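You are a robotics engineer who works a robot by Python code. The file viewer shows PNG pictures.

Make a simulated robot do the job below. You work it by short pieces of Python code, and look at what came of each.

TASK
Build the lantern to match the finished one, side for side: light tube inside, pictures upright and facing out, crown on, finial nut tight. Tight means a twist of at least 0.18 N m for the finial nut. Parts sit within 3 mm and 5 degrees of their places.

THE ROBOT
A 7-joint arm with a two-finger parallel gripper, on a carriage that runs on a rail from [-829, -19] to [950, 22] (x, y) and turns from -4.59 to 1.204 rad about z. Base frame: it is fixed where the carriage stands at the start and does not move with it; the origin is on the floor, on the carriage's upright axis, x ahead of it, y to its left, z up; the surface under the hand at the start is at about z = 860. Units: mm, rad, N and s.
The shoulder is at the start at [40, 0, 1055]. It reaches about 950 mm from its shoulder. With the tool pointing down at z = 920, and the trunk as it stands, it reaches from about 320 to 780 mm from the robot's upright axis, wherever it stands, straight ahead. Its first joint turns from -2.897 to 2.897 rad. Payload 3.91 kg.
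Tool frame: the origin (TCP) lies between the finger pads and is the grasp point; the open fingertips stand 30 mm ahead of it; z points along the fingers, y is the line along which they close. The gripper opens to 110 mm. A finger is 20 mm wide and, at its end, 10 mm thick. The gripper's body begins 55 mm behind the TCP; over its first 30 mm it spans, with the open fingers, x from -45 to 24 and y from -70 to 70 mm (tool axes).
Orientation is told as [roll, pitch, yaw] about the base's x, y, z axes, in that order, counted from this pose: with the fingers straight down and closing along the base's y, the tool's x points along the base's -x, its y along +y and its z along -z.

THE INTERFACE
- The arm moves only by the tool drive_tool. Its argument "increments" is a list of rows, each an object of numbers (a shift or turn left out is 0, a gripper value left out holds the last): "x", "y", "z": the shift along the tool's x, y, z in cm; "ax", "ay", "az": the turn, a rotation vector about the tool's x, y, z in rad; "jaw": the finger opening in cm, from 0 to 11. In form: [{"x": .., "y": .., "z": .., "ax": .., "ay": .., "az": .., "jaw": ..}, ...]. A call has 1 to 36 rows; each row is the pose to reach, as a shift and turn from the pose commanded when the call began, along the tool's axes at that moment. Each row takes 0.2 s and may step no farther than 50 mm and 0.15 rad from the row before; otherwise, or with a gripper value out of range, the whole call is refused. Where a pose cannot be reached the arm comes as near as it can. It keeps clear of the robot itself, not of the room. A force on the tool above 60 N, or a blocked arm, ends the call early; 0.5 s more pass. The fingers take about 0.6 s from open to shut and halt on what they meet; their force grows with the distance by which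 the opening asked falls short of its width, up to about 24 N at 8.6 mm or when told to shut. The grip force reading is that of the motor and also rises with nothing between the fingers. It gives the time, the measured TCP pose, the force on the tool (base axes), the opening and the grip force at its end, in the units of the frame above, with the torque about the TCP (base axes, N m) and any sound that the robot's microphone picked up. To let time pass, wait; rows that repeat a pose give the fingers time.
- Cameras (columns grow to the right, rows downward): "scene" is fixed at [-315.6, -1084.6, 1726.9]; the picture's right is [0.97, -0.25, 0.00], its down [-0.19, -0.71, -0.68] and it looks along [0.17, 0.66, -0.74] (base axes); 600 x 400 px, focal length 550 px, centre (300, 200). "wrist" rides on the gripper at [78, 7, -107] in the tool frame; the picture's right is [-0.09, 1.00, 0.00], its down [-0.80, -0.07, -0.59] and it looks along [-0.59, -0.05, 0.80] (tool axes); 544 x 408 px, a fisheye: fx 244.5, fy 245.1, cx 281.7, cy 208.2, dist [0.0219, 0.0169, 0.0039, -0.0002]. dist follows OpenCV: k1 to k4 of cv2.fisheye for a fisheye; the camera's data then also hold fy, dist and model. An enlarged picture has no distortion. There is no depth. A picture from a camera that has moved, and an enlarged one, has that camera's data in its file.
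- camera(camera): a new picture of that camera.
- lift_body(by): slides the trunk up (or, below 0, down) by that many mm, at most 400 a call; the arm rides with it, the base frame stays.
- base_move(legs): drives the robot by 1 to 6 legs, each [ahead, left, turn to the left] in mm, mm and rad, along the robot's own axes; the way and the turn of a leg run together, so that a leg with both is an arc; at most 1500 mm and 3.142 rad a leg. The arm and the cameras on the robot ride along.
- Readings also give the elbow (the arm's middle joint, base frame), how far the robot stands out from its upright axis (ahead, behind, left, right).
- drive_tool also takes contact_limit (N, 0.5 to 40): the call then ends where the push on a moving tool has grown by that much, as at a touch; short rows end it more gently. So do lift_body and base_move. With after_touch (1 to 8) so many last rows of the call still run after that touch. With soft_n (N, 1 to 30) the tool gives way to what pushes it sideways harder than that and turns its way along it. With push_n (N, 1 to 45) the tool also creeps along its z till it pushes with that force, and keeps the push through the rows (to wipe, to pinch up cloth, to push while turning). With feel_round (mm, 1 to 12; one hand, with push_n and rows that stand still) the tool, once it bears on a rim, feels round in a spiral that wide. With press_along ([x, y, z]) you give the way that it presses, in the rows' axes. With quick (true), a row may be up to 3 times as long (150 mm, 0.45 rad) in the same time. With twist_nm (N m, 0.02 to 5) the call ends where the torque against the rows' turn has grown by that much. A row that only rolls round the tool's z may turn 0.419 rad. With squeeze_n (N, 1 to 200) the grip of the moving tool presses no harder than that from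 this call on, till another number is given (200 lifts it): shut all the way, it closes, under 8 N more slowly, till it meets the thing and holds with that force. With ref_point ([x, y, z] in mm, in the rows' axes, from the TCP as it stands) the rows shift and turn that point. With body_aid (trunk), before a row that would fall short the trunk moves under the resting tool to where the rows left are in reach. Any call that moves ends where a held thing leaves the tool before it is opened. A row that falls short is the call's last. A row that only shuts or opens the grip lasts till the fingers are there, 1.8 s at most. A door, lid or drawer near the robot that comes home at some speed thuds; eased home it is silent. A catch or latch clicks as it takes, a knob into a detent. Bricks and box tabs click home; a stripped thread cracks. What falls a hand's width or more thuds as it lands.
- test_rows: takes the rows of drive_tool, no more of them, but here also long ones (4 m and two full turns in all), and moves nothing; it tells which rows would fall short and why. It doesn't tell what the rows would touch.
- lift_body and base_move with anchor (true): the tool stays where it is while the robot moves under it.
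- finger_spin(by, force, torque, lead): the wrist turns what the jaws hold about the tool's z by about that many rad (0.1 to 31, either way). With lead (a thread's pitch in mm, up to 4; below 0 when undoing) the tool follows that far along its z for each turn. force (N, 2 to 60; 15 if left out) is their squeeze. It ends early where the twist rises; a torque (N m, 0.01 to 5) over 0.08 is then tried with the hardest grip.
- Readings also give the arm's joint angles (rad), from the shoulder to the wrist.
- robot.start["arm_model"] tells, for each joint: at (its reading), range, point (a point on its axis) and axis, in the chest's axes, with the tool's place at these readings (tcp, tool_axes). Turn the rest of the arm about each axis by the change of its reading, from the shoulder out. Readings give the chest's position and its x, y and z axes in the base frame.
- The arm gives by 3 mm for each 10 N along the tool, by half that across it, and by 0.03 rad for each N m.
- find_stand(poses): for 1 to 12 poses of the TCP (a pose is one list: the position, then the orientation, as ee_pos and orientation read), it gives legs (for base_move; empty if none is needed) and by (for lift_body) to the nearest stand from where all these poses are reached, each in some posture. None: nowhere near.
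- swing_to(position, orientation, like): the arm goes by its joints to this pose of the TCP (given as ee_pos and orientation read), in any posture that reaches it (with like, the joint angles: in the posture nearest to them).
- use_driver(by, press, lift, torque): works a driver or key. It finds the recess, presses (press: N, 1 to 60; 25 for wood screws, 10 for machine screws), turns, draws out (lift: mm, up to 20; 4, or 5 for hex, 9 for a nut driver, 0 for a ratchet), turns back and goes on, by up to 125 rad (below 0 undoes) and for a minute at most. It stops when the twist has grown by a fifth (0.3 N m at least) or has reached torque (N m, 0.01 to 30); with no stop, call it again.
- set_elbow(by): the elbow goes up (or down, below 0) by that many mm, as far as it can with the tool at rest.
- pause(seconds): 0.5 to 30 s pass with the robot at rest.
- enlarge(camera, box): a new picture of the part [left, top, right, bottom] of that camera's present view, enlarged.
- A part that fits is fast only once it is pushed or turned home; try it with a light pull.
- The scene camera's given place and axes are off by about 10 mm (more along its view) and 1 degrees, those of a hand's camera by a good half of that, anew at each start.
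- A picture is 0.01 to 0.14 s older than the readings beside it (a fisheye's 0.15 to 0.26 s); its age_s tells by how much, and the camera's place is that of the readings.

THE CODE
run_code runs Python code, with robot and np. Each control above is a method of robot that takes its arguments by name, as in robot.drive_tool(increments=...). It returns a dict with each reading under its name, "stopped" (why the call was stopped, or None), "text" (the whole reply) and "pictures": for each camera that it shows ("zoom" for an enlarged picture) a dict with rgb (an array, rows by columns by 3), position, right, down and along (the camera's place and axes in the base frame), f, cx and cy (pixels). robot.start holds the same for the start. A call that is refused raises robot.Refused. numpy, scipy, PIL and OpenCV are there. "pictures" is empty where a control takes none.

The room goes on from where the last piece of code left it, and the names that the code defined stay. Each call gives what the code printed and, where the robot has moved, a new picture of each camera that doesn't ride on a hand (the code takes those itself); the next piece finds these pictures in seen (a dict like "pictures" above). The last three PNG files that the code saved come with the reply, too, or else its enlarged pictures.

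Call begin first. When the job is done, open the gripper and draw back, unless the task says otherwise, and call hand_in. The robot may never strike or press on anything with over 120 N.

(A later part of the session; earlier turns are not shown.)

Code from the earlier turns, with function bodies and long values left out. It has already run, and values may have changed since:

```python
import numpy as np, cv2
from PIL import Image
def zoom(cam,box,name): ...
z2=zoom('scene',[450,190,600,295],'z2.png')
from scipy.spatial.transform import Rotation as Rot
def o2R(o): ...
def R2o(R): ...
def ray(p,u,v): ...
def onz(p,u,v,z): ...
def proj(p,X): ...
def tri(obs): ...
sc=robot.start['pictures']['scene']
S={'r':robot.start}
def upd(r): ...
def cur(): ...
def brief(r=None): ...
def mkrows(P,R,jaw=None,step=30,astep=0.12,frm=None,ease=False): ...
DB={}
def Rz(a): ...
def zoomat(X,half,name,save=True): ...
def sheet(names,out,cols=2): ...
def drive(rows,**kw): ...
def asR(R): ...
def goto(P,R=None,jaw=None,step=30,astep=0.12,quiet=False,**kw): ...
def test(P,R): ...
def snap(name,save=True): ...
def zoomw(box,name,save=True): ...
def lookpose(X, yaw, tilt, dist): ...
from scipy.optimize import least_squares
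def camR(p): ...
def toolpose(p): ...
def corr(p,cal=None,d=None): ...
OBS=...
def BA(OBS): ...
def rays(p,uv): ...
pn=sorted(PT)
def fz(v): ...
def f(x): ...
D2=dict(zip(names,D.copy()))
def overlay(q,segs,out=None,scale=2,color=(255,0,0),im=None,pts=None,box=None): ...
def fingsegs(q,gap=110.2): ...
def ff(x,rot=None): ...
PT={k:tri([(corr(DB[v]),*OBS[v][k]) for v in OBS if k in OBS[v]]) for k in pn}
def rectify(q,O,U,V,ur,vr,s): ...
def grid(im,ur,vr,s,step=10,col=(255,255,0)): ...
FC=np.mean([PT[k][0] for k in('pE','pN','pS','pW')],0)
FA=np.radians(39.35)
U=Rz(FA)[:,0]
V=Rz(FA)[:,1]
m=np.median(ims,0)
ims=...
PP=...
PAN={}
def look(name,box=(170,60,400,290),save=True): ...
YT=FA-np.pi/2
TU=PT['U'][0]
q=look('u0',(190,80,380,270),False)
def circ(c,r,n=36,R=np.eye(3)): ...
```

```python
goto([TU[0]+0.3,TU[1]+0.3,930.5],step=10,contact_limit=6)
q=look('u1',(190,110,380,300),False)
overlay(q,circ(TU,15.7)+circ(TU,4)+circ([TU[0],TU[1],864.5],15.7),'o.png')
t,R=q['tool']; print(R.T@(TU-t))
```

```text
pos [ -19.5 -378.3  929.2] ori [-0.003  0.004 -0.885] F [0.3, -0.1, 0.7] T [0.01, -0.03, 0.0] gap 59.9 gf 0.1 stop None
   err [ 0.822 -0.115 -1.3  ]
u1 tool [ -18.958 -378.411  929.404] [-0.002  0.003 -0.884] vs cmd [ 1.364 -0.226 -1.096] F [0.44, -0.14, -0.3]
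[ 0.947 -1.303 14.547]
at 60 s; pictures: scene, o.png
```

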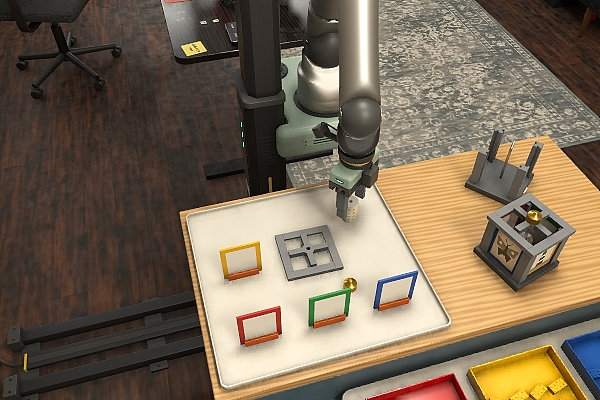

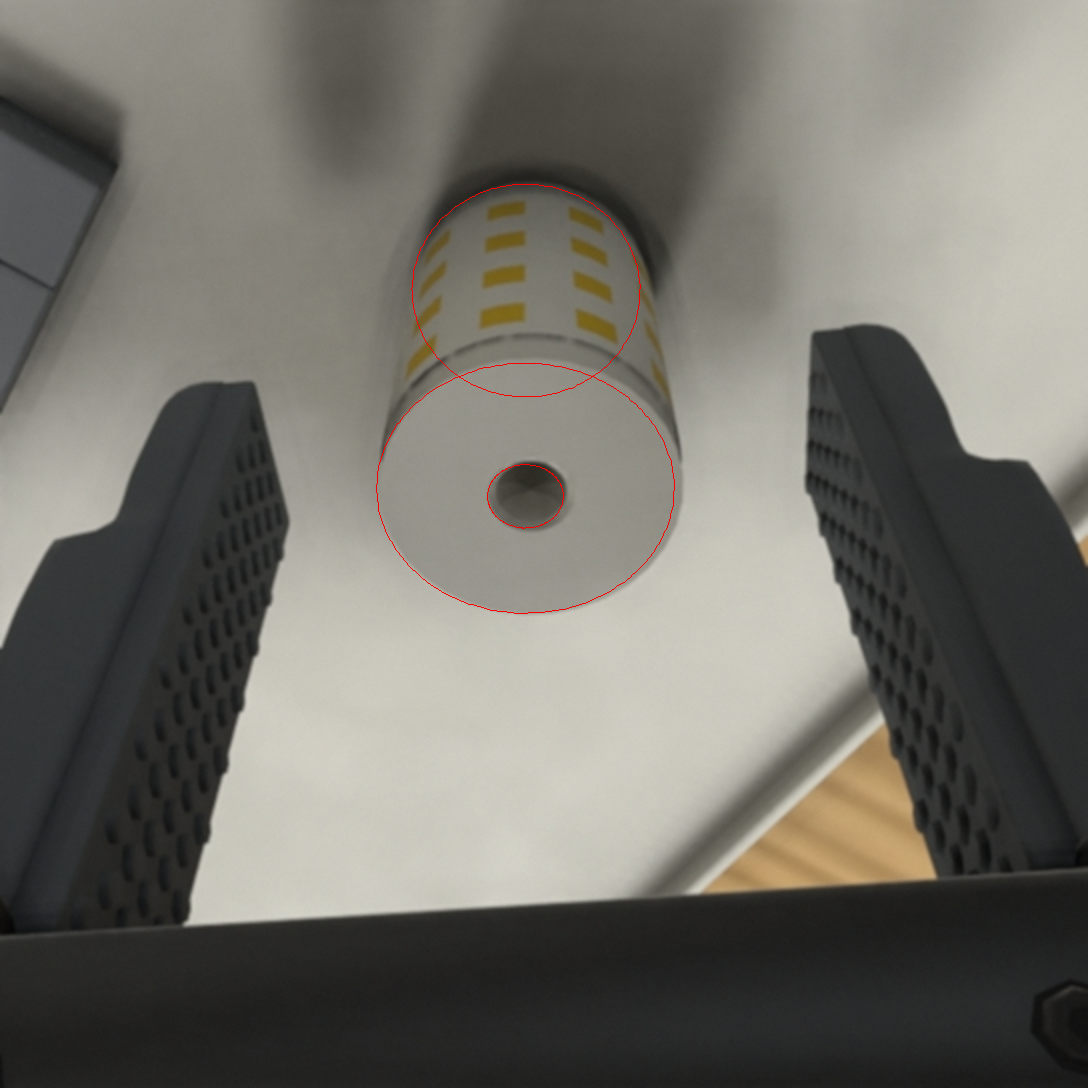

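```python
def rel(x=0,y=0,z=0,ax=0,ay=0,az=0,n=1,jaw=None,**kw):
    rows=[]
    for i in range(1,n+1):
        s=i/n; w=dict(x=x*s/10,y=y*s/10,z=z*s/10,ax=ax*s,ay=ay*s,az=az*s)
        if jaw is not None: w['jaw']=jaw/10
        rows.append({k:float(v) for k,v in w.items()})
    r=drive(rows,**kw); brief(r); return r
rel(x=1.0,y=-0.7,jaw=40)
rel(jaw=0,n=2,squeeze_n=18)
q1=look('u2',(190,110,380,300),False)
rel(z=-30,n=3)
q=look('u3',(190,110,380,300),False)
def T(q,X): return q['tool'][0]+q['tool'][1]@np.array(X,float)
def tubesegs(q,c,ax=(0,0,1)):
    c=np.array(c,float); R=q['tool'][1]
    return circ(T(q,c),16,R=R)+circ(T(q,c),4,R=R)+circ(T(q,c+50*np.array(ax)),16,R=R)
a=overlay(q1,tubesegs(q1,(0,0,14.5))); b=overlay(q,tubesegs(q,(0,0,14.5)))
sheet([np.array(a)[100:700,250:850],np.array(b)[100:700,250:850]],'o.png')
```

```text
pos [ -21.1 -378.5  928.2] ori [-0.003  0.004 -0.885] F [0.4, -0.8, -0.2] T [-0.01, -0.01, 0.02] gap 40.2 gf 0.1 stop None
pos [ -21.1 -378.6  928.6] ori [-0.003  0.004 -0.885] F [-0.1, 0.6, -0.9] T [0.01, 0.05, -0.03] gap 30.1 gf 16.1 stop None
u2 tool [ -21.057 -379.099  928.677] [-0.003  0.004 -0.884] vs cmd [ 0.44  -1.244 -1.823] F [-0.29, 0.17, 0.01]
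pos [ -21.7 -378.3  957.9] ori [-0.003  0.004 -0.885] F [0.1, 0.4, -1.2] T [0.01, -0.01, 0.0] gap 30.1 gf 16.5 stop None
u3 tool [ -21.711 -378.438  959.29 ] [-0.002  0.004 -0.884] vs cmd [-0.214 -0.583 -1.21 ] F [0.15, 0.11, -0.55]
at 64 s; pictures: scene, o.png
```

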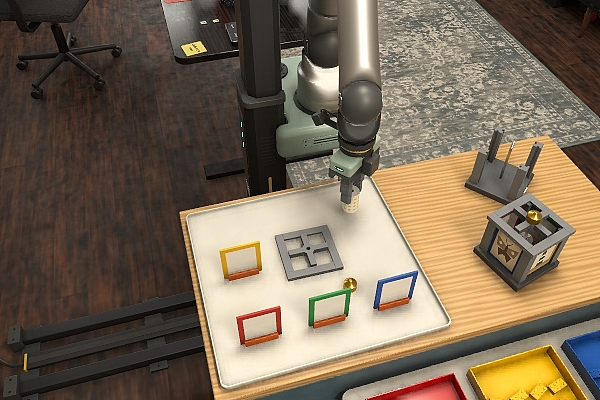

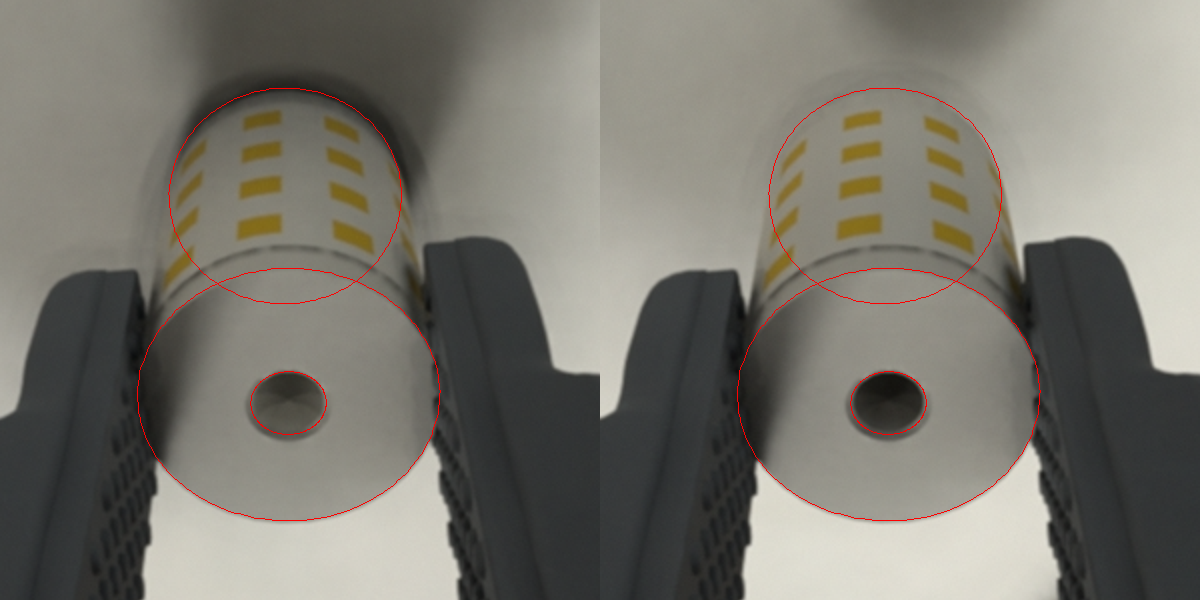

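```python
from scipy.ndimage import map_coordinates, gaussian_filter
def edge_meas(q,segs,rng=5,spacing=6,sig=1.0,minG=1.5,pol=None):
    im=gaussian_filter(q['rgb'].astype(float),(sig,sig,0)); H,W=im.shape[:2]
    out=[]
    ts=np.arange(-rng,rng+.01,0.25)
    for k,(a,b) in enumerate(segs):
        ua,ub=proj(q,np.array([a,b])); L=np.linalg.norm(ub-ua)
        if L<1: continue
        n=max(1,int(L/spacing)); d=(ub-ua)/L; nr=np.array([-d[1],d[0]])
        for s in (np.arange(n)+.5)/n:
            u=proj(q,a+s*(b-a))[0]
            if not(rng+2<u[0]<W-rng-3 and rng+2<u[1]<H-rng-3): continue
            prof=0
            for o in(-1.5,0,1.5):
                P=u+o*d+ts[:,None]*nr
                prof=prof+np.stack([map_coordinates(im[...,c],[P[:,1],P[:,0]],order=1) for c in range(3)],1)/3
            g=np.linalg.norm(gaussian_filter(np.gradient(prof,0.25,axis=0),(2,0)),axis=1)/1.73
            i=np.argmax(g)
            if g[i]<minG or i<2 or i>len(g)-3: continue
            off=0.5*(g[i-1]-g[i+1])/(g[i-1]-2*g[i]+g[i+1]+1e-12)
            out.append((k,s,u+(ts[i]+off*.25)*nr,nr,g[i]))
    return out
def edge_fit(qs,model,x0,sd,rngs=(7,4,2.5),verbose=True,**kw):
    x=np.array(x0,float); x0=x.copy(); sd=np.array(sd,float)
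    if not isinstance(qs,list): qs=[qs]
    for rng in rngs:
        Ms=[edge_meas(q,model(x,q),rng,**kw) for q in qs]
        def f(x):
            res=[]
            for q,M in zip(qs,Ms):
                if not M: continue
                sg=model(x,q)
                X=np.array([sg[k][0]+s*(sg[k][1]-sg[k][0]) for k,s,_,_,_ in M])
                e=np.sum((proj(q,X)-np.array([m[2] for m in M]))*np.array([m[3] for m in M]),1)/0.6
                res.append(np.sign(e)*np.sqrt(2*np.log1p(e*e/2)))
            return np.r_[np.concatenate(res),(x-x0)/sd]
        s=least_squares(f,x,x_scale=sd); x=s.x
    if verbose: print('  fit',x,'n',sum(map(len,Ms)),'rms',round(float(np.sqrt(np.mean(s.fun**2))),2))
    return x
def frame_model(x,q=None,dims=(51.9,34.1)):
    c=np.array(x[:3]); R=Rz(x[3]); a,b=dims if len(x)<6 else x[4:6]; L=[]
    for k in range(4):
        Rk=R@Rz(k*np.pi/2); P=lambda u,v: c+Rk@np.array([u,v,0])
        L+=[(P(a,b+1),P(a,a-1)),(P(b+1,a),P(a-1,a)),(P(b,b+1),P(b,41)),(P(b+1,b),P(41,b))]
    return L
x=edge_fit([corr(DB[f'fz{i}']) for i in range(6)],frame_model,[*FC,FA,51.9,34.1],[3,3,3,.05,1,1],rngs=(3,2))
print(np.degrees(x[3]))
FX=x.copy()
goto([-21,-378,1085],step=30)
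goto([FC[0],FC[1],1085],step=35)
goto([FC[0],FC[1],1064],step=10)
q=look('u4',(170,30,400,260),False)
x=edge_fit(q,frame_model,FX,[3,3,3,.02,.01,.01])
im=overlay(q,frame_model(x)); overlay(q,tubesegs(q,(0,0,14.3)),'o.png',im=im,color=(0,255,0))
```

```text
fit [ 337.93  -366.68   967.437    0.686   52.049   34.177] n 365 rms 0.67
39.32041730625837
pos [ -21.5 -378.9 1085. ] ori [-0.003  0.004 -0.885] F [0.1, 0.4, 0.1] T [-0.01, 0.01, 0.0] gap 30.1 gf 16.4 stop None
   err [-0.5 -0.9  0. ]
pos [ 201.9 -369.3 1084.6] ori [ 0.     0.001 -0.882] F [0.0, 0.5, 1.0] T [0.02, 0.0, 0.0] gap 8.6 gf 0.0 stop stopped in row 9: the held thing left the tool; the commanded pose is now the measured one
   err [0. 0. 0.]
pos [ 335.8 -368.2 1064.1] ori [ 0.     0.001 -0.882] F [0.4, 0.1, 0.2] T [-0.01, 0.0, 0.03] gap 0.9 gf 0.0 stop None
   err [-2.237 -1.583  0.1  ]
u4 tool [ 335.84  -368.129 1063.816] [ 0.     0.    -0.883] vs cmd [-2.197 -1.513 -0.184] F [0.18, 0.14, -0.16]
  fit [ 337.336 -366.489  968.235    0.686   52.048   34.18 ] n 49 rms 0.58
at 71 s; pictures: scene, o.png
```

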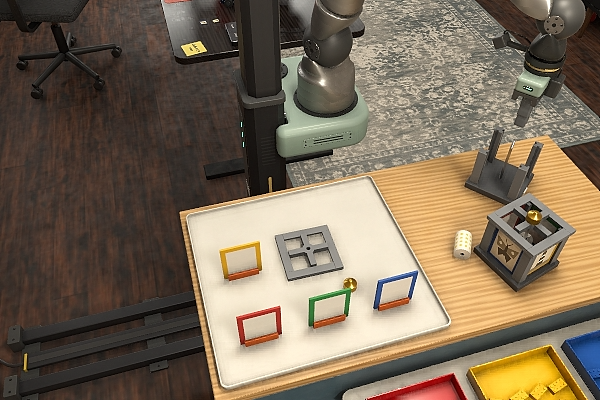

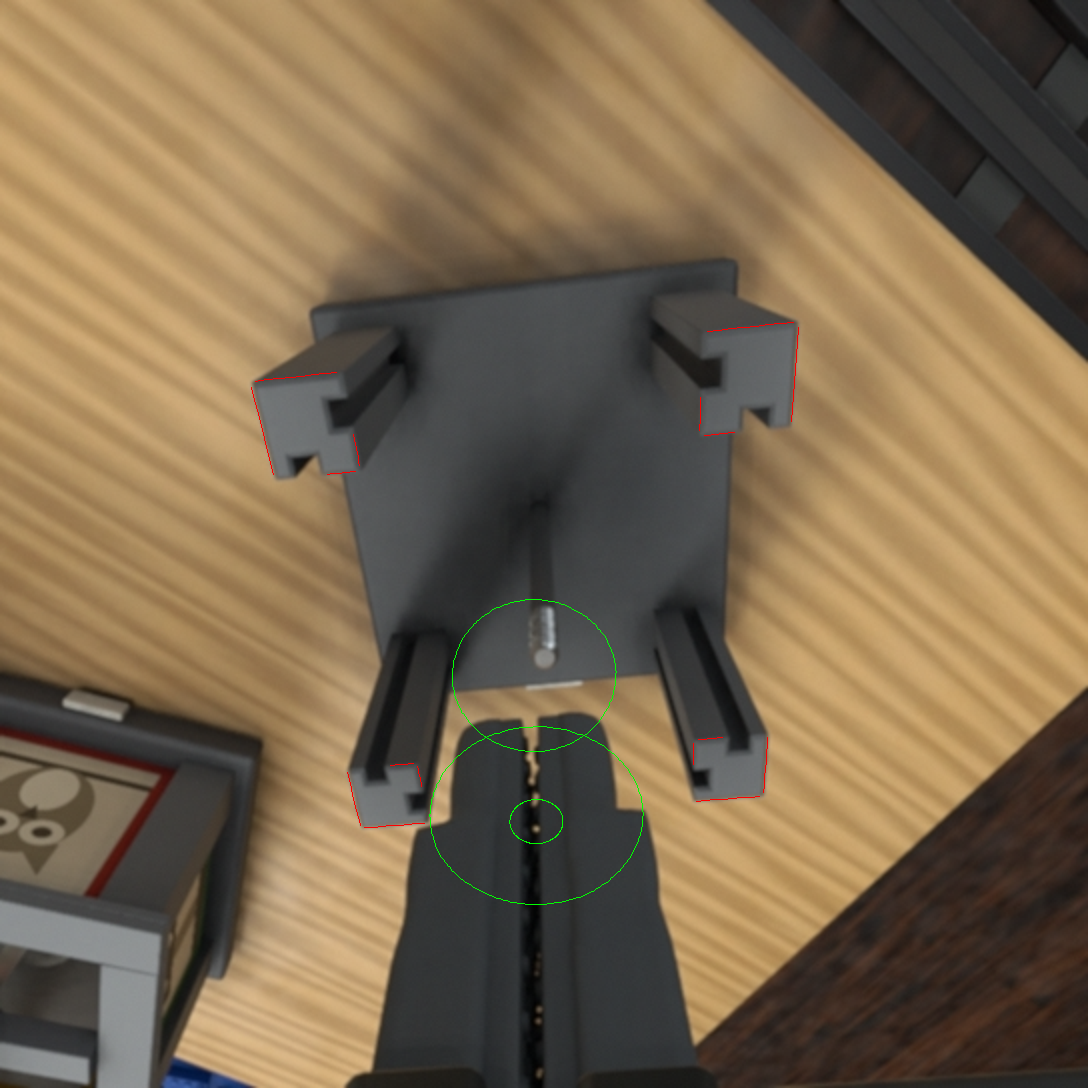

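```python
z=zoom('scene',[420,205,510,275],'z1.png')
print(onz(z,*proj(z,onz(sc,463,245,876))[0],876))
goto([150,-450,1064],[0,0,-1.57],jaw=70,step=25)
snap('d0')
X=onz(sc,463,245,876)+[3,10,0]
p=zoomat(X,55,'dz0'); p['tp']=toolpose(p); DB['d0']['tp']=toolpose(DB['d0'])
```

```text
[ 162.01  -522.546  876.   ]
pos [ 152.1 -447.3 1063.4] ori [ 0.001  0.001 -1.577] F [-0.4, -0.5, 0.9] T [0.0, 0.02, -0.01] gap 70.4 gf 0.0 stop None
   err [ 2.1  2.7 -0.6]
at 74 s; pictures: scene, z1.png, d0.png, dz0.png
```

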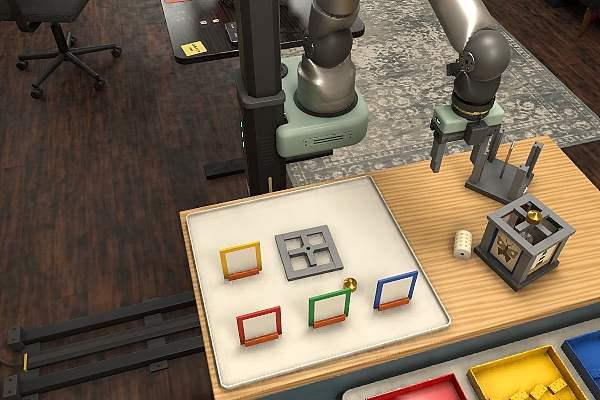

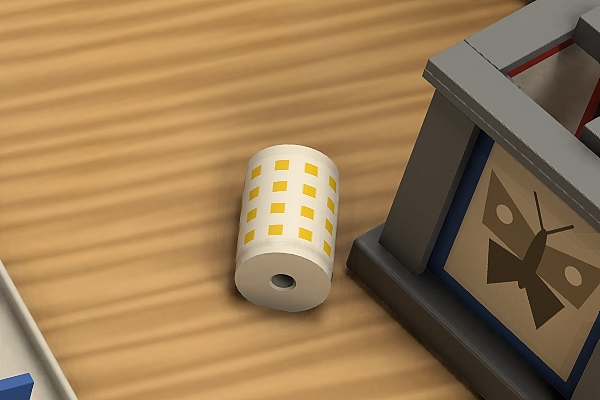

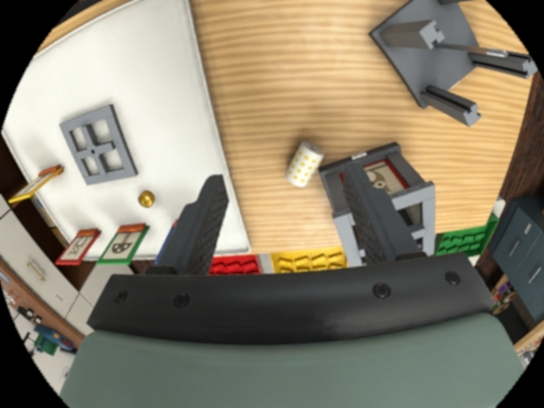

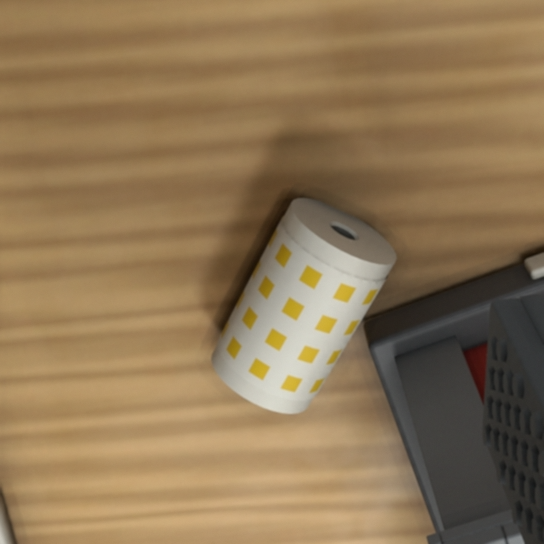

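```python
def brief(r=None):
    r=r or S['r']
    known=('t:','ee_pos','orientation','force','wrist_torque','finger_gap','grip_force','joint angles','elbow','trunk','robot x','stands','chest','joints allow','mean force')
    extra=[l for l in r['text'].split('\n') if not l.startswith(known)]
    print('pos',np.array(r['ee_pos']),'ori',np.array(r['orientation']),'F',r['force'],'T',r['wrist_torque'],'gap',r['finger_gap'],'gf',r['grip_force'],extra)
zb=zoom('scene',[450,190,600,295],'z2b.png')
print('model diff',np.abs(zb['rgb'].astype(float)-z2['rgb'])[20:380,200:500].mean(), cv2.phaseCorrelate(zb['rgb'][20:380,200:500].mean(2),z2['rgb'][20:380,200:500].mean(2)))
goto([110,-500,1050],[0,0,-0.6],step=25)
snap('d1',False); DB['d1']['tp']=toolpose(DB['d1'])
p=zoomat([200,-540,900],90,'dz1',False); p['tp']=toolpose(p)
q=corr(DB['dz0'])
E1=onz(q,344,232,876.6); print('end',E1)
def lying(x,q=None):
    c=np.array([x[0],x[1],876.6]); a=Rz(x[2])[:,0]; R=np.stack([Rz(x[2])[:,1],[0,0,1],a],1)
    return circ(c+25*a,16,R=R)+circ(c-25*a,16,R=R)+circ(c+25*a,4,R=R)
TA=np.radians(62); TC=E1-25*Rz(TA)[:,0]
Mc=[tri([(corr(DB['mz0']),*a),(corr(DB['mz1']),*b)]) for a,b in [((724-544,190),(949-544,737-544)),((662-544,404),(646-544,833-544)),((910-544,467),(766-544,1031-544))]]
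print(Mc)
a=overlay(q,lying([*TC[:2],TA])); b=overlay(corr(p),lying([*TC[:2],TA]),pts=[m[0] for m in Mc])
sheet([np.array(a),np.array(b)],'o.png')
```

```text
model diff 1.635246913580247 ((0.0036861966952699277, 0.012656108454848436), 0.9976017446266385)
pos [ 108.1 -501.1 1049.5] ori [ 0.005  0.    -0.606] F [-0.1, 0.1, -0.3] T [0.01, 0.0, -0.02] gap 70.4 gf 0.1 []
   err [-1.9 -1.1 -0.5]
end [ 185.104 -495.459  876.6  ]
[(array([ 300.599, -497.422,  976.779]), [0.29, 0.29]), (array([ 193.127, -530.746,  970.864]), [0.86, 0.86]), (array([ 224.896, -639.072,  972.281]), [0.23, 0.23])]
at 77 s; pictures: scene, z2b.png
```

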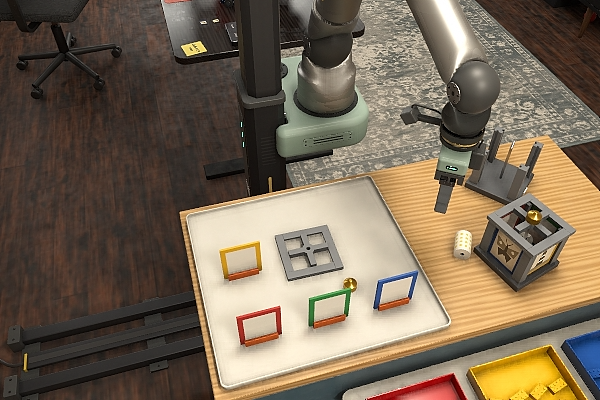

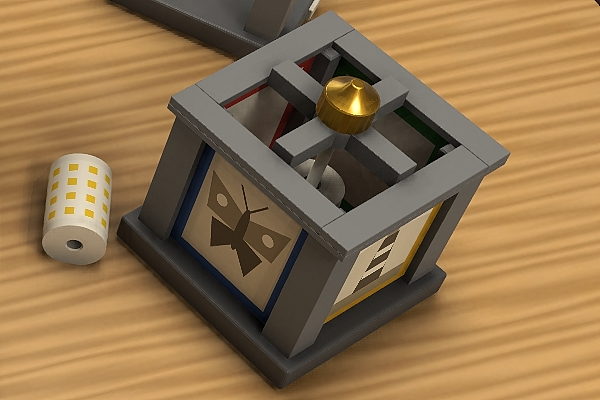

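View /workdir/runs/start0/o.png

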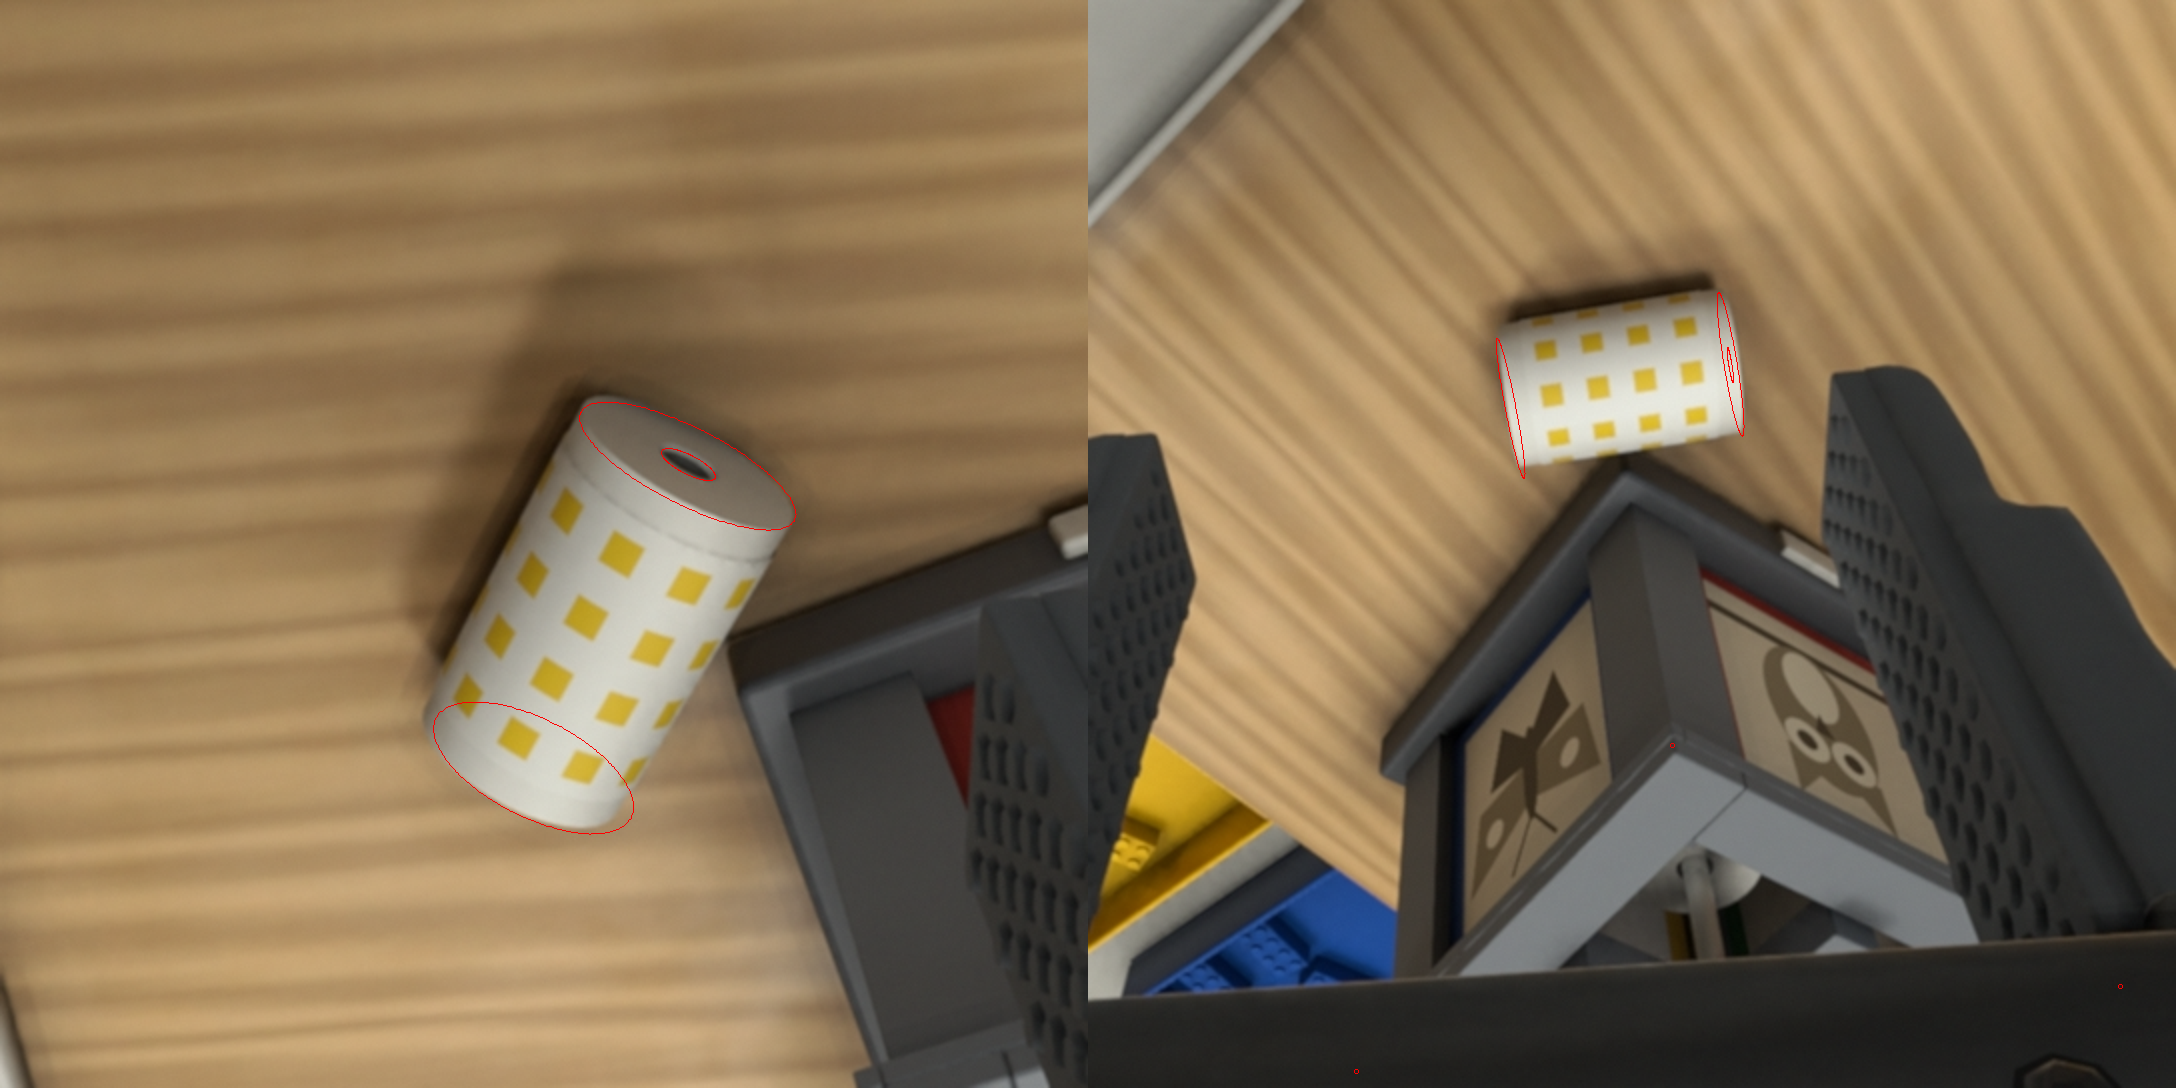

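```python
def Ry(a): return Rot.from_euler('y',a).as_matrix()
TA=np.radians(59); TC=np.array([171.8,-516.4,876.6])
Rg=o2R([0,0,TA-np.pi/2])@Ry(-0.52)
Pg=TC-Rg@np.array([0,0,21.])
Ppre=Pg-Rg[:,2]*45
print(Pg,Ppre,test(Ppre,Rg))
goto(Ppre+[0,0,70],Rg,jaw=75,step=20)
goto(Ppre,Rg,step=15,contact_limit=6)
q=look('d2',(190,80,380,270),False)
overlay(q,lying([*TC[:2],TA]),'o.png')
```

```text
[ 162.856 -511.026  894.824] [ 143.69  -499.51   933.876] every row is in reach
pos [ 141.9 -499.8 1003.7] ori [-0.003 -0.519 -0.541] F [-0.8, -0.7, 0.2] T [0.02, 0.01, 0.0] gap 75.2 gf 0.0 []
   err [-1.79  -0.29  -0.176]
pos [ 141.4 -500.8  933.3] ori [-0.002 -0.518 -0.543] F [0.5, 0.2, 0.1] T [-0.02, 0.0, 0.01] gap 75.2 gf 0.0 []
   err [-2.29  -1.29  -0.576]
d2 tool [ 141.337 -500.404  934.155] [-0.002 -0.518 -0.542] vs cmd [-2.353 -0.894  0.279] F [0.08, -0.17, -0.18]
at 82 s; pictures: scene, o.png
```

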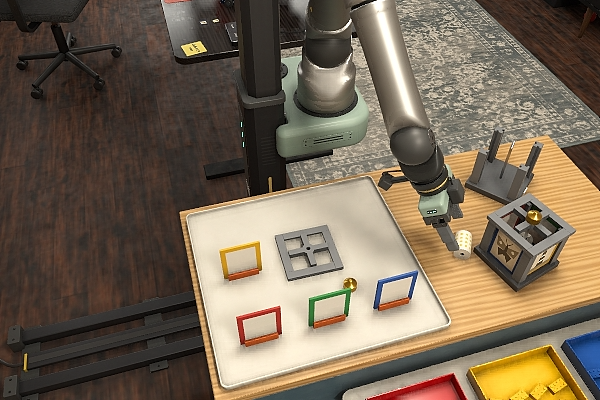

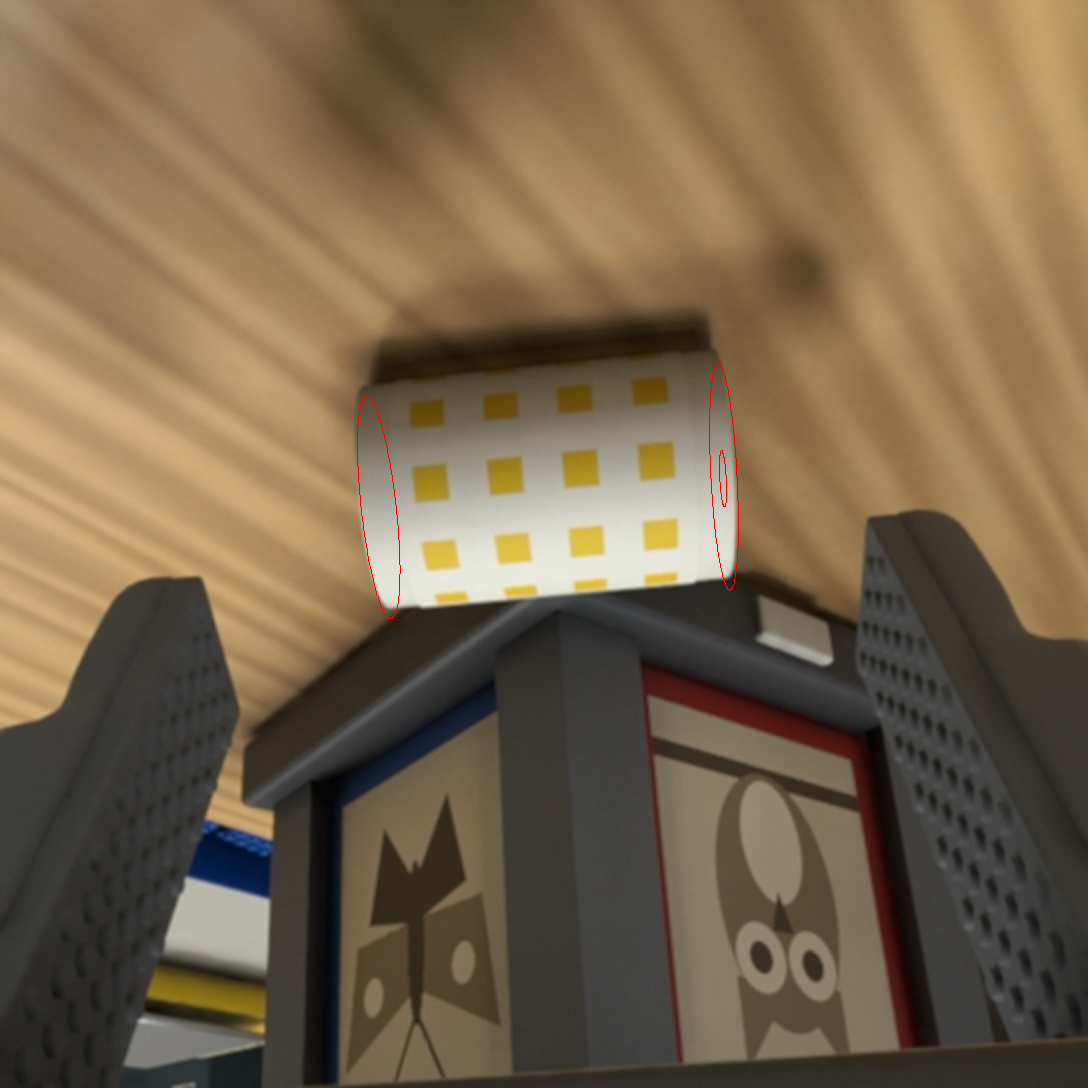

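```python
r=goto(Pg+[0.3,1.5,0.5],Rg,step=8,contact_limit=4)
if not r['stopped']:
    rel(jaw=56); rel(jaw=0,n=2,squeeze_n=200)
    q1=look('d3',(190,110,380,300),False)
    goto(S['cmd'][0]+[-8,5,10],step=5)
    q=look('d4',(190,110,380,300),False)
    sheet(['d3','d4'],'o.png')
```

```text
pos [ 161.6 -509.2  896.6] ori [-0.002 -0.518 -0.543] F [0.0, -0.5, -0.2] T [-0.01, 0.01, -0.03] gap 75.2 gf 0.0 []
   err [-1.556  0.326  1.276]
pos [ 161.7 -509.5  896.8] ori [-0.002 -0.518 -0.543] F [0.7, 0.4, 0.1] T [0.0, 0.05, 0.03] gap 56.0 gf 0.1 []
pos [ 161.7 -509.5  896.7] ori [-0.002 -0.518 -0.543] F [-0.4, 0.6, 0.2] T [-0.02, 0.0, 0.0] gap 49.8 gf 23.6 []
d3 tool [ 161.787 -509.99   896.188] [-0.001 -0.518 -0.542] vs cmd [-1.369 -0.464  0.864] F [0.18, 0.05, 0.28]
pos [ 155.  -503.9  906.8] ori [-0.001 -0.518 -0.543] F [0.3, 0.3, -0.6] T [-0.02, -0.01, 0.0] gap 49.8 gf 23.5 []
   err [-0.156  0.626  1.476]
d4 tool [ 155.343 -504.596  906.805] [-0.002 -0.518 -0.542] vs cmd [ 0.187 -0.07   1.481] F [0.07, -0.04, -0.54]
at 88 s; pictures: scene, o.png
```

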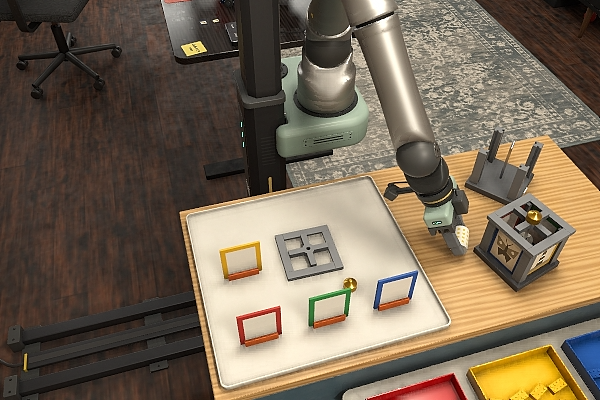

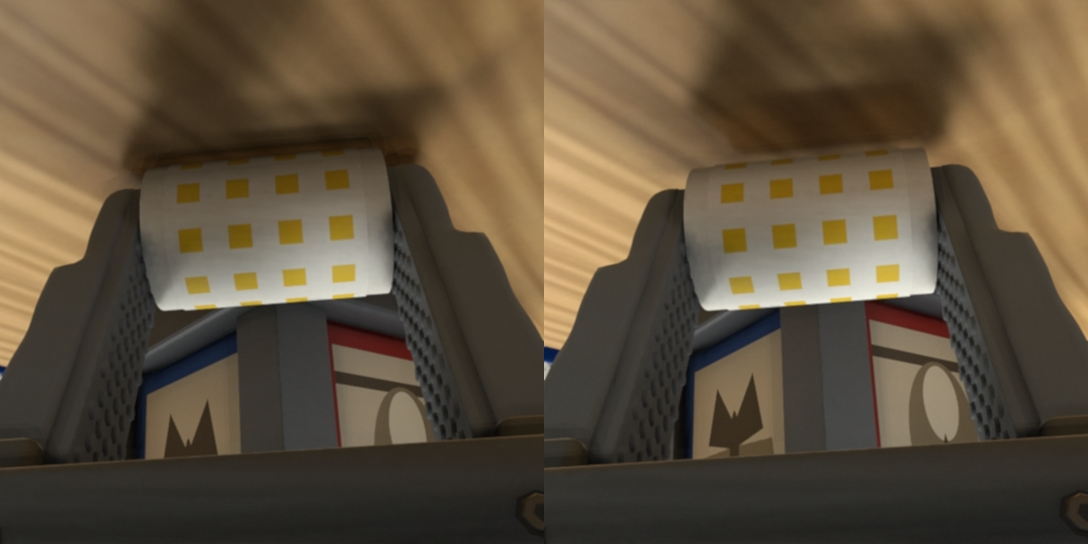

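```python
L=np.array([135,-420,876.6])
Rp=o2R([0,0,-np.pi/2])@Ry(-0.65); print('pick',test(L-Rp@np.array([0,0,21.]),Rp))
r=goto([125,-470,915],step=8)
if not r['stopped']: r=goto([L[0],L[1],912],[0,0,0],step=8,astep=0.06)
if not r['stopped']:
    q=look('d5',(190,110,380,300),False)
    r=goto([L[0],L[1],893],step=2,contact_limit=2.5)
    q=look('d6',(190,110,380,300),False)
    sheet(['d5','d6'],'o.png')
```

```text
pick every row is in reach
pos [ 125.3 -469.8  914.1] ori [-0.002 -0.518 -0.543] F [0.7, -0.4, -0.4] T [0.0, 0.02, 0.0] gap 49.8 gf 23.7 []
   err [ 0.3  0.2 -0.9]
pos [ 132.6 -421.9  911.1] ori [ 0.     0.003 -0.005] F [0.7, 0.5, -0.9] T [-0.02, 0.04, 0.02] gap 49.8 gf 24.0 []
   err [-2.4 -1.9 -0.9]
d5 tool [ 133.214 -421.813  911.474] [ 0.     0.003 -0.004] vs cmd [-1.786 -1.813 -0.526] F [0.22, 0.04, -0.16]
pos [ 133.4 -421.   899.8] ori [ 0.     0.002 -0.007] F [-0.2, -0.5, 0.1] T [-0.04, 0.02, 0.02] gap 49.8 gf 24.1 ["stopped in row 8: the force on the tool changed by as much as was asked; the commanded pose now lies on the row's line, as far along as the tool got"]
   err [0. 0. 0.]
d6 tool [ 133.492 -420.604  900.129] [ 0.     0.001 -0.004] vs cmd [0.092 0.396 0.329] F [-0.01, -0.2, 0.15]
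at 96 s; pictures: scene, o.png
```

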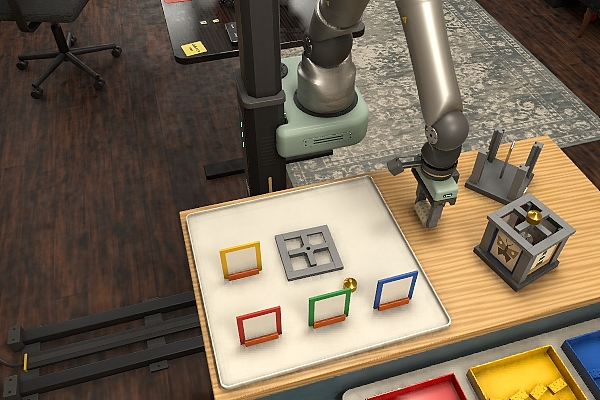

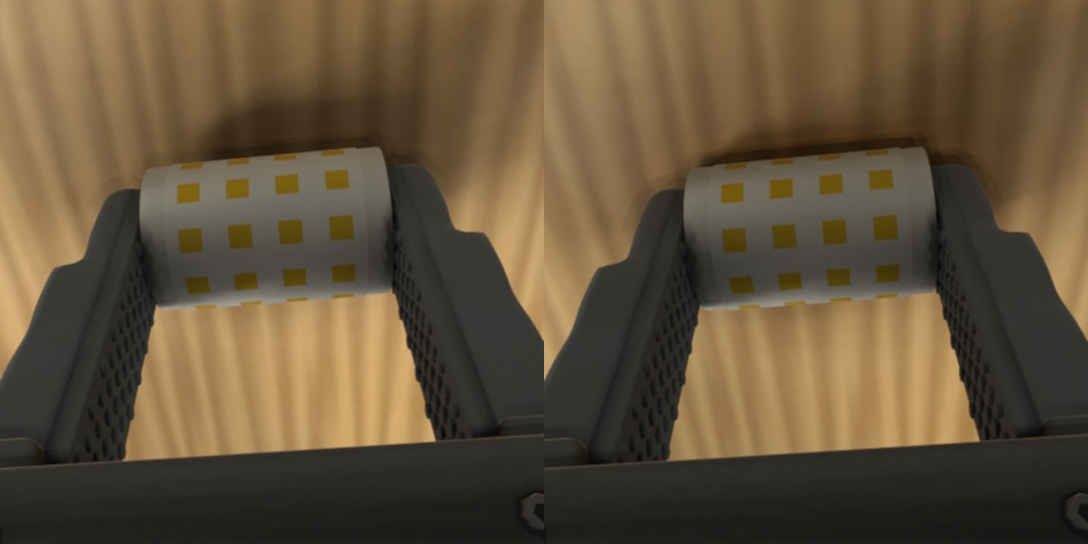

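```python
S['cmd']=(np.array([135,-420,900.3]),o2R([0,0,0]))
def drive(rows,**kw):
    p0,Rc=S['cmd']; e0=cur()[0]-p0
    r=upd(robot.drive_tool(increments=rows,**kw))
    vec=lambda w,ks: np.array([w.get(k,0) for k in ks],float)
    w=rows[-1]; d=Rc@vec(w,'xyz')*10; rv=vec(w,('ax','ay','az'))
    if r['stopped'] and "row's line" in r['text'] and np.linalg.norm(d)>0.01 and not any(k in kw for k in('push_n','soft_n','after_touch')):
        s=(cur()[0]-p0)@d/(d@d)
        S['cmd']=(p0+s*d,Rc@Rot.from_rotvec(rv*s).as_matrix())
    elif r['stopped'] or any(k in kw for k in('push_n','soft_n','feel_round')):
        S['cmd']=cur()
    else:
        S['cmd']=(p0+d,Rc@Rot.from_rotvec(rv).as_matrix())
    return r
for j in(48,54,64): rel(jaw=j)
q=look('d7',(190,110,380,300),False)
robot.pause(seconds=1.5)
q2=look('d8',(190,110,380,300),False)
sheet(['d7','d8'],'o.png')
```

```text
pos [ 133.4 -421.   899.8] ori [ 0.001  0.001 -0.003] F [-0.4, -0.6, 0.3] T [-0.03, -0.03, 0.02] gap 49.9 gf 5.1 []
pos [ 133.4 -420.9  899.8] ori [ 0.001  0.001 -0.003] F [0.2, 0.4, -1.1] T [0.02, -0.03, -0.01] gap 54.3 gf 0.0 []
pos [ 133.4 -421.   899.8] ori [ 0.001  0.001 -0.003] F [0.2, -1.0, -0.4] T [0.01, 0.01, 0.0] gap 63.9 gf 0.1 []
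d7 tool [ 133.542 -420.612  900.13 ] [-0.     0.001 -0.004] vs cmd [-1.458 -0.612 -0.17 ] F [-0.03, -0.12, -0.19]
d8 tool [ 133.541 -420.562  900.079] [-0.     0.001 -0.004] vs cmd [-1.459 -0.562 -0.221] F [-0.02, 0.05, 0.05]
at 100 s; pictures: scene, o.png
```

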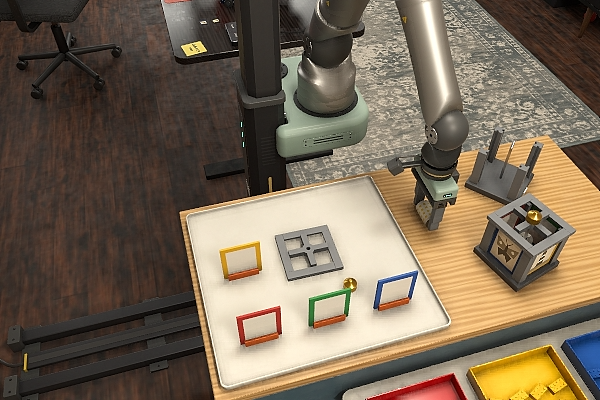

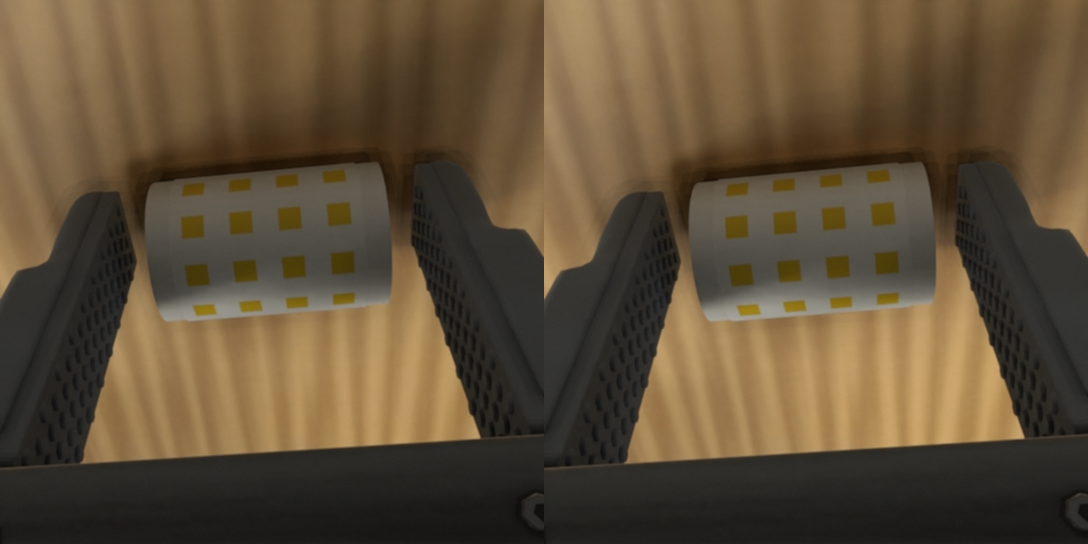

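```python
goto([135,-420,975],step=15)
TC=np.array([136,-420.3,876.0])
Pg=TC-Rp@np.array([0,0,20.5]); Ppre=Pg-Rp[:,2]*40
print(Pg,Ppre)
r=goto(Ppre+[0,0,50],Rp,jaw=56,step=15,astep=0.1)
print(r['joint angles'],r['elbow'])
r=goto(Ppre,Rp,step=10,contact_limit=5)
q=look('d9',(190,80,380,270),False)
overlay(q,lying([*TC[:2],np.pi/2]),'o.png')
```

```text
pos [ 136.1 -421.2  976.2] ori [ 0.     0.001 -0.003] F [-0.3, -0.6, 0.0] T [0.0, -0.03, 0.0] gap 63.9 gf 0.1 []
   err [ 1.1 -1.2  1.2]
[ 136.    -407.894  892.32 ] [ 136.    -383.686  924.163]
pos [ 135.3 -385.3  975. ] ori [ 0.004 -0.656 -1.581] F [-0.4, -0.5, -0.3] T [-0.01, -0.01, 0.01] gap 55.8 gf 0.1 []
   err [-0.7   -1.614  0.837]
[0.003, 0.229, -1.288, 2.55, -0.033, -0.096, 0.4] [137.6, -34.6, 1422.7]
pos [ 137.1 -386.2  944.2] ori [ 0.004 -0.646 -1.578] F [0.8, -0.8, 0.5] T [0.02, -0.02, 0.0] gap 55.8 gf 0.1 ['out of reach, approached as far as the arm can: row 4 (row 4: joint 4 at its end (1 is at the shoulder); short by 11.0 mm and 0.0 rad)']
   err [ 1.1   -2.514 20.037]
d9 tool [ 136.201 -387.203  943.997] [ 0.005 -0.645 -1.579] vs cmd [ 0.201 -3.517 19.834] F [0.0, -0.09, 0.23]
at 108 s; pictures: scene, o.png
```

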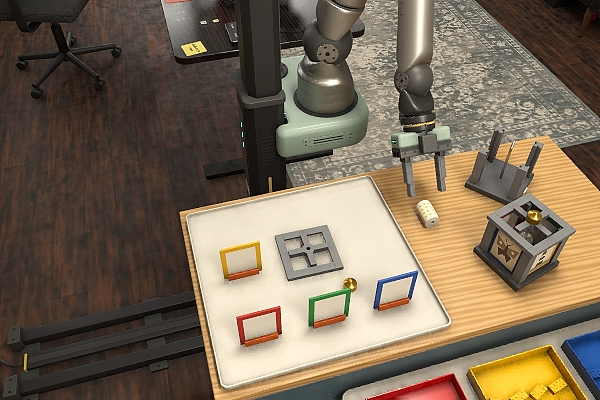

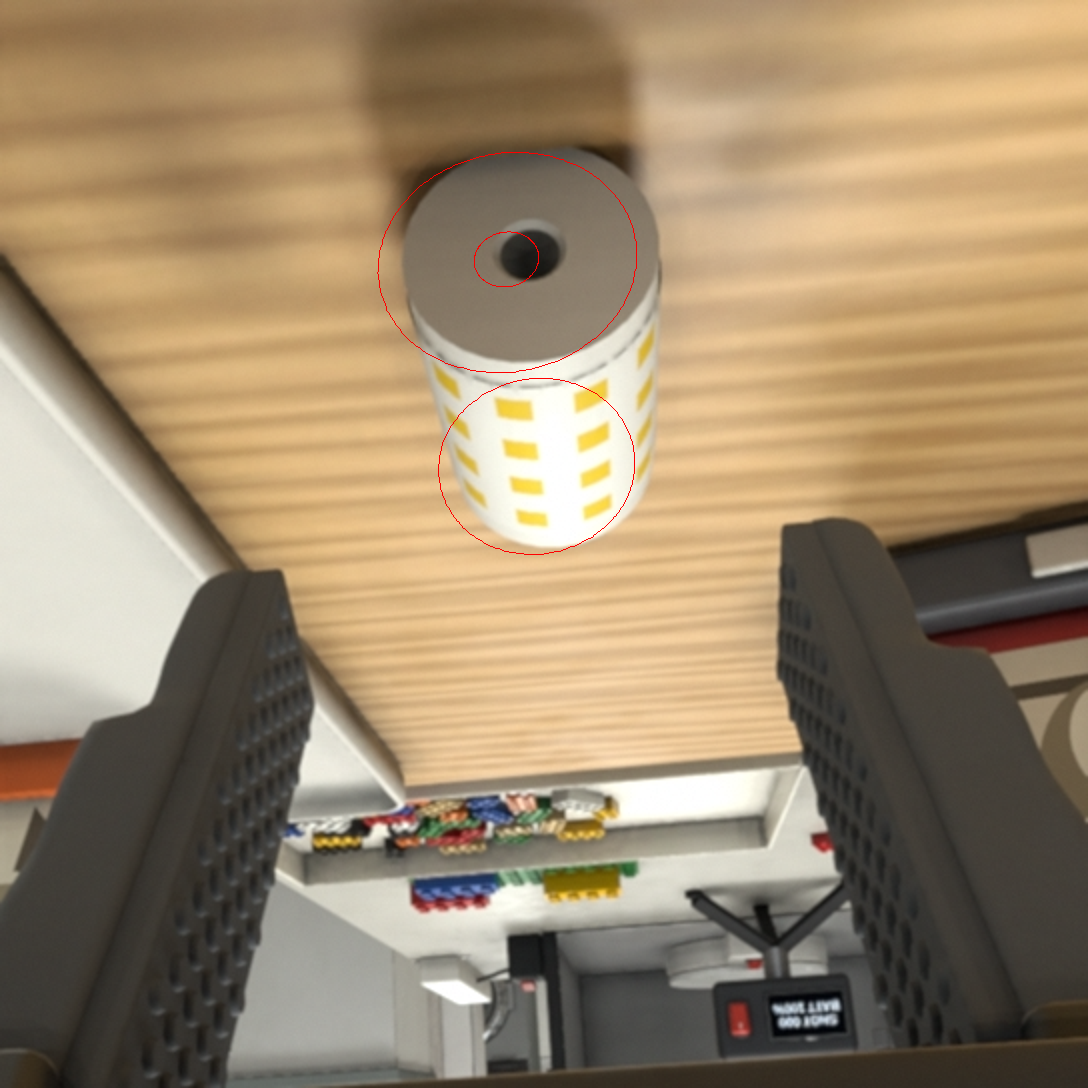

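```python
S['cmd']=cur()
r=goto([138,-408,950],Rp,step=8,contact_limit=5)
print(r['joint angles'])
E1=onz(q,531/2,250/2,876.2); print('near end',E1)
TC=np.array([E1[0]-0.5,E1[1]-25,876.2])
Pg=TC-Rp@np.array([0,0,20.5]); print(Pg,test(Pg,Rp))
q=look('d10',(190,60,380,250),False)
overlay(q,lying([*TC[:2],np.pi/2]),'o.png')
```

```text
pos [ 136.7 -408.6  950.2] ori [-0.006 -0.648 -1.565] F [-0.4, -1.2, -0.2] T [-0.03, -0.02, 0.02] gap 55.8 gf 0.2 []
   err [-1.3 -0.6  0.2]
[0.387, 0.3, -0.923, 2.498, -0.127, -0.159, 0.49]
near end [ 139.17  -394.714  876.2  ]
[ 138.67  -407.308  892.52 ] every row is in reach
d10 tool [ 136.782 -408.502  950.424] [-0.006 -0.649 -1.566] vs cmd [-1.218 -0.502  0.424] F [0.25, 0.0, 0.53]
at 109 s; pictures: scene, o.png
```

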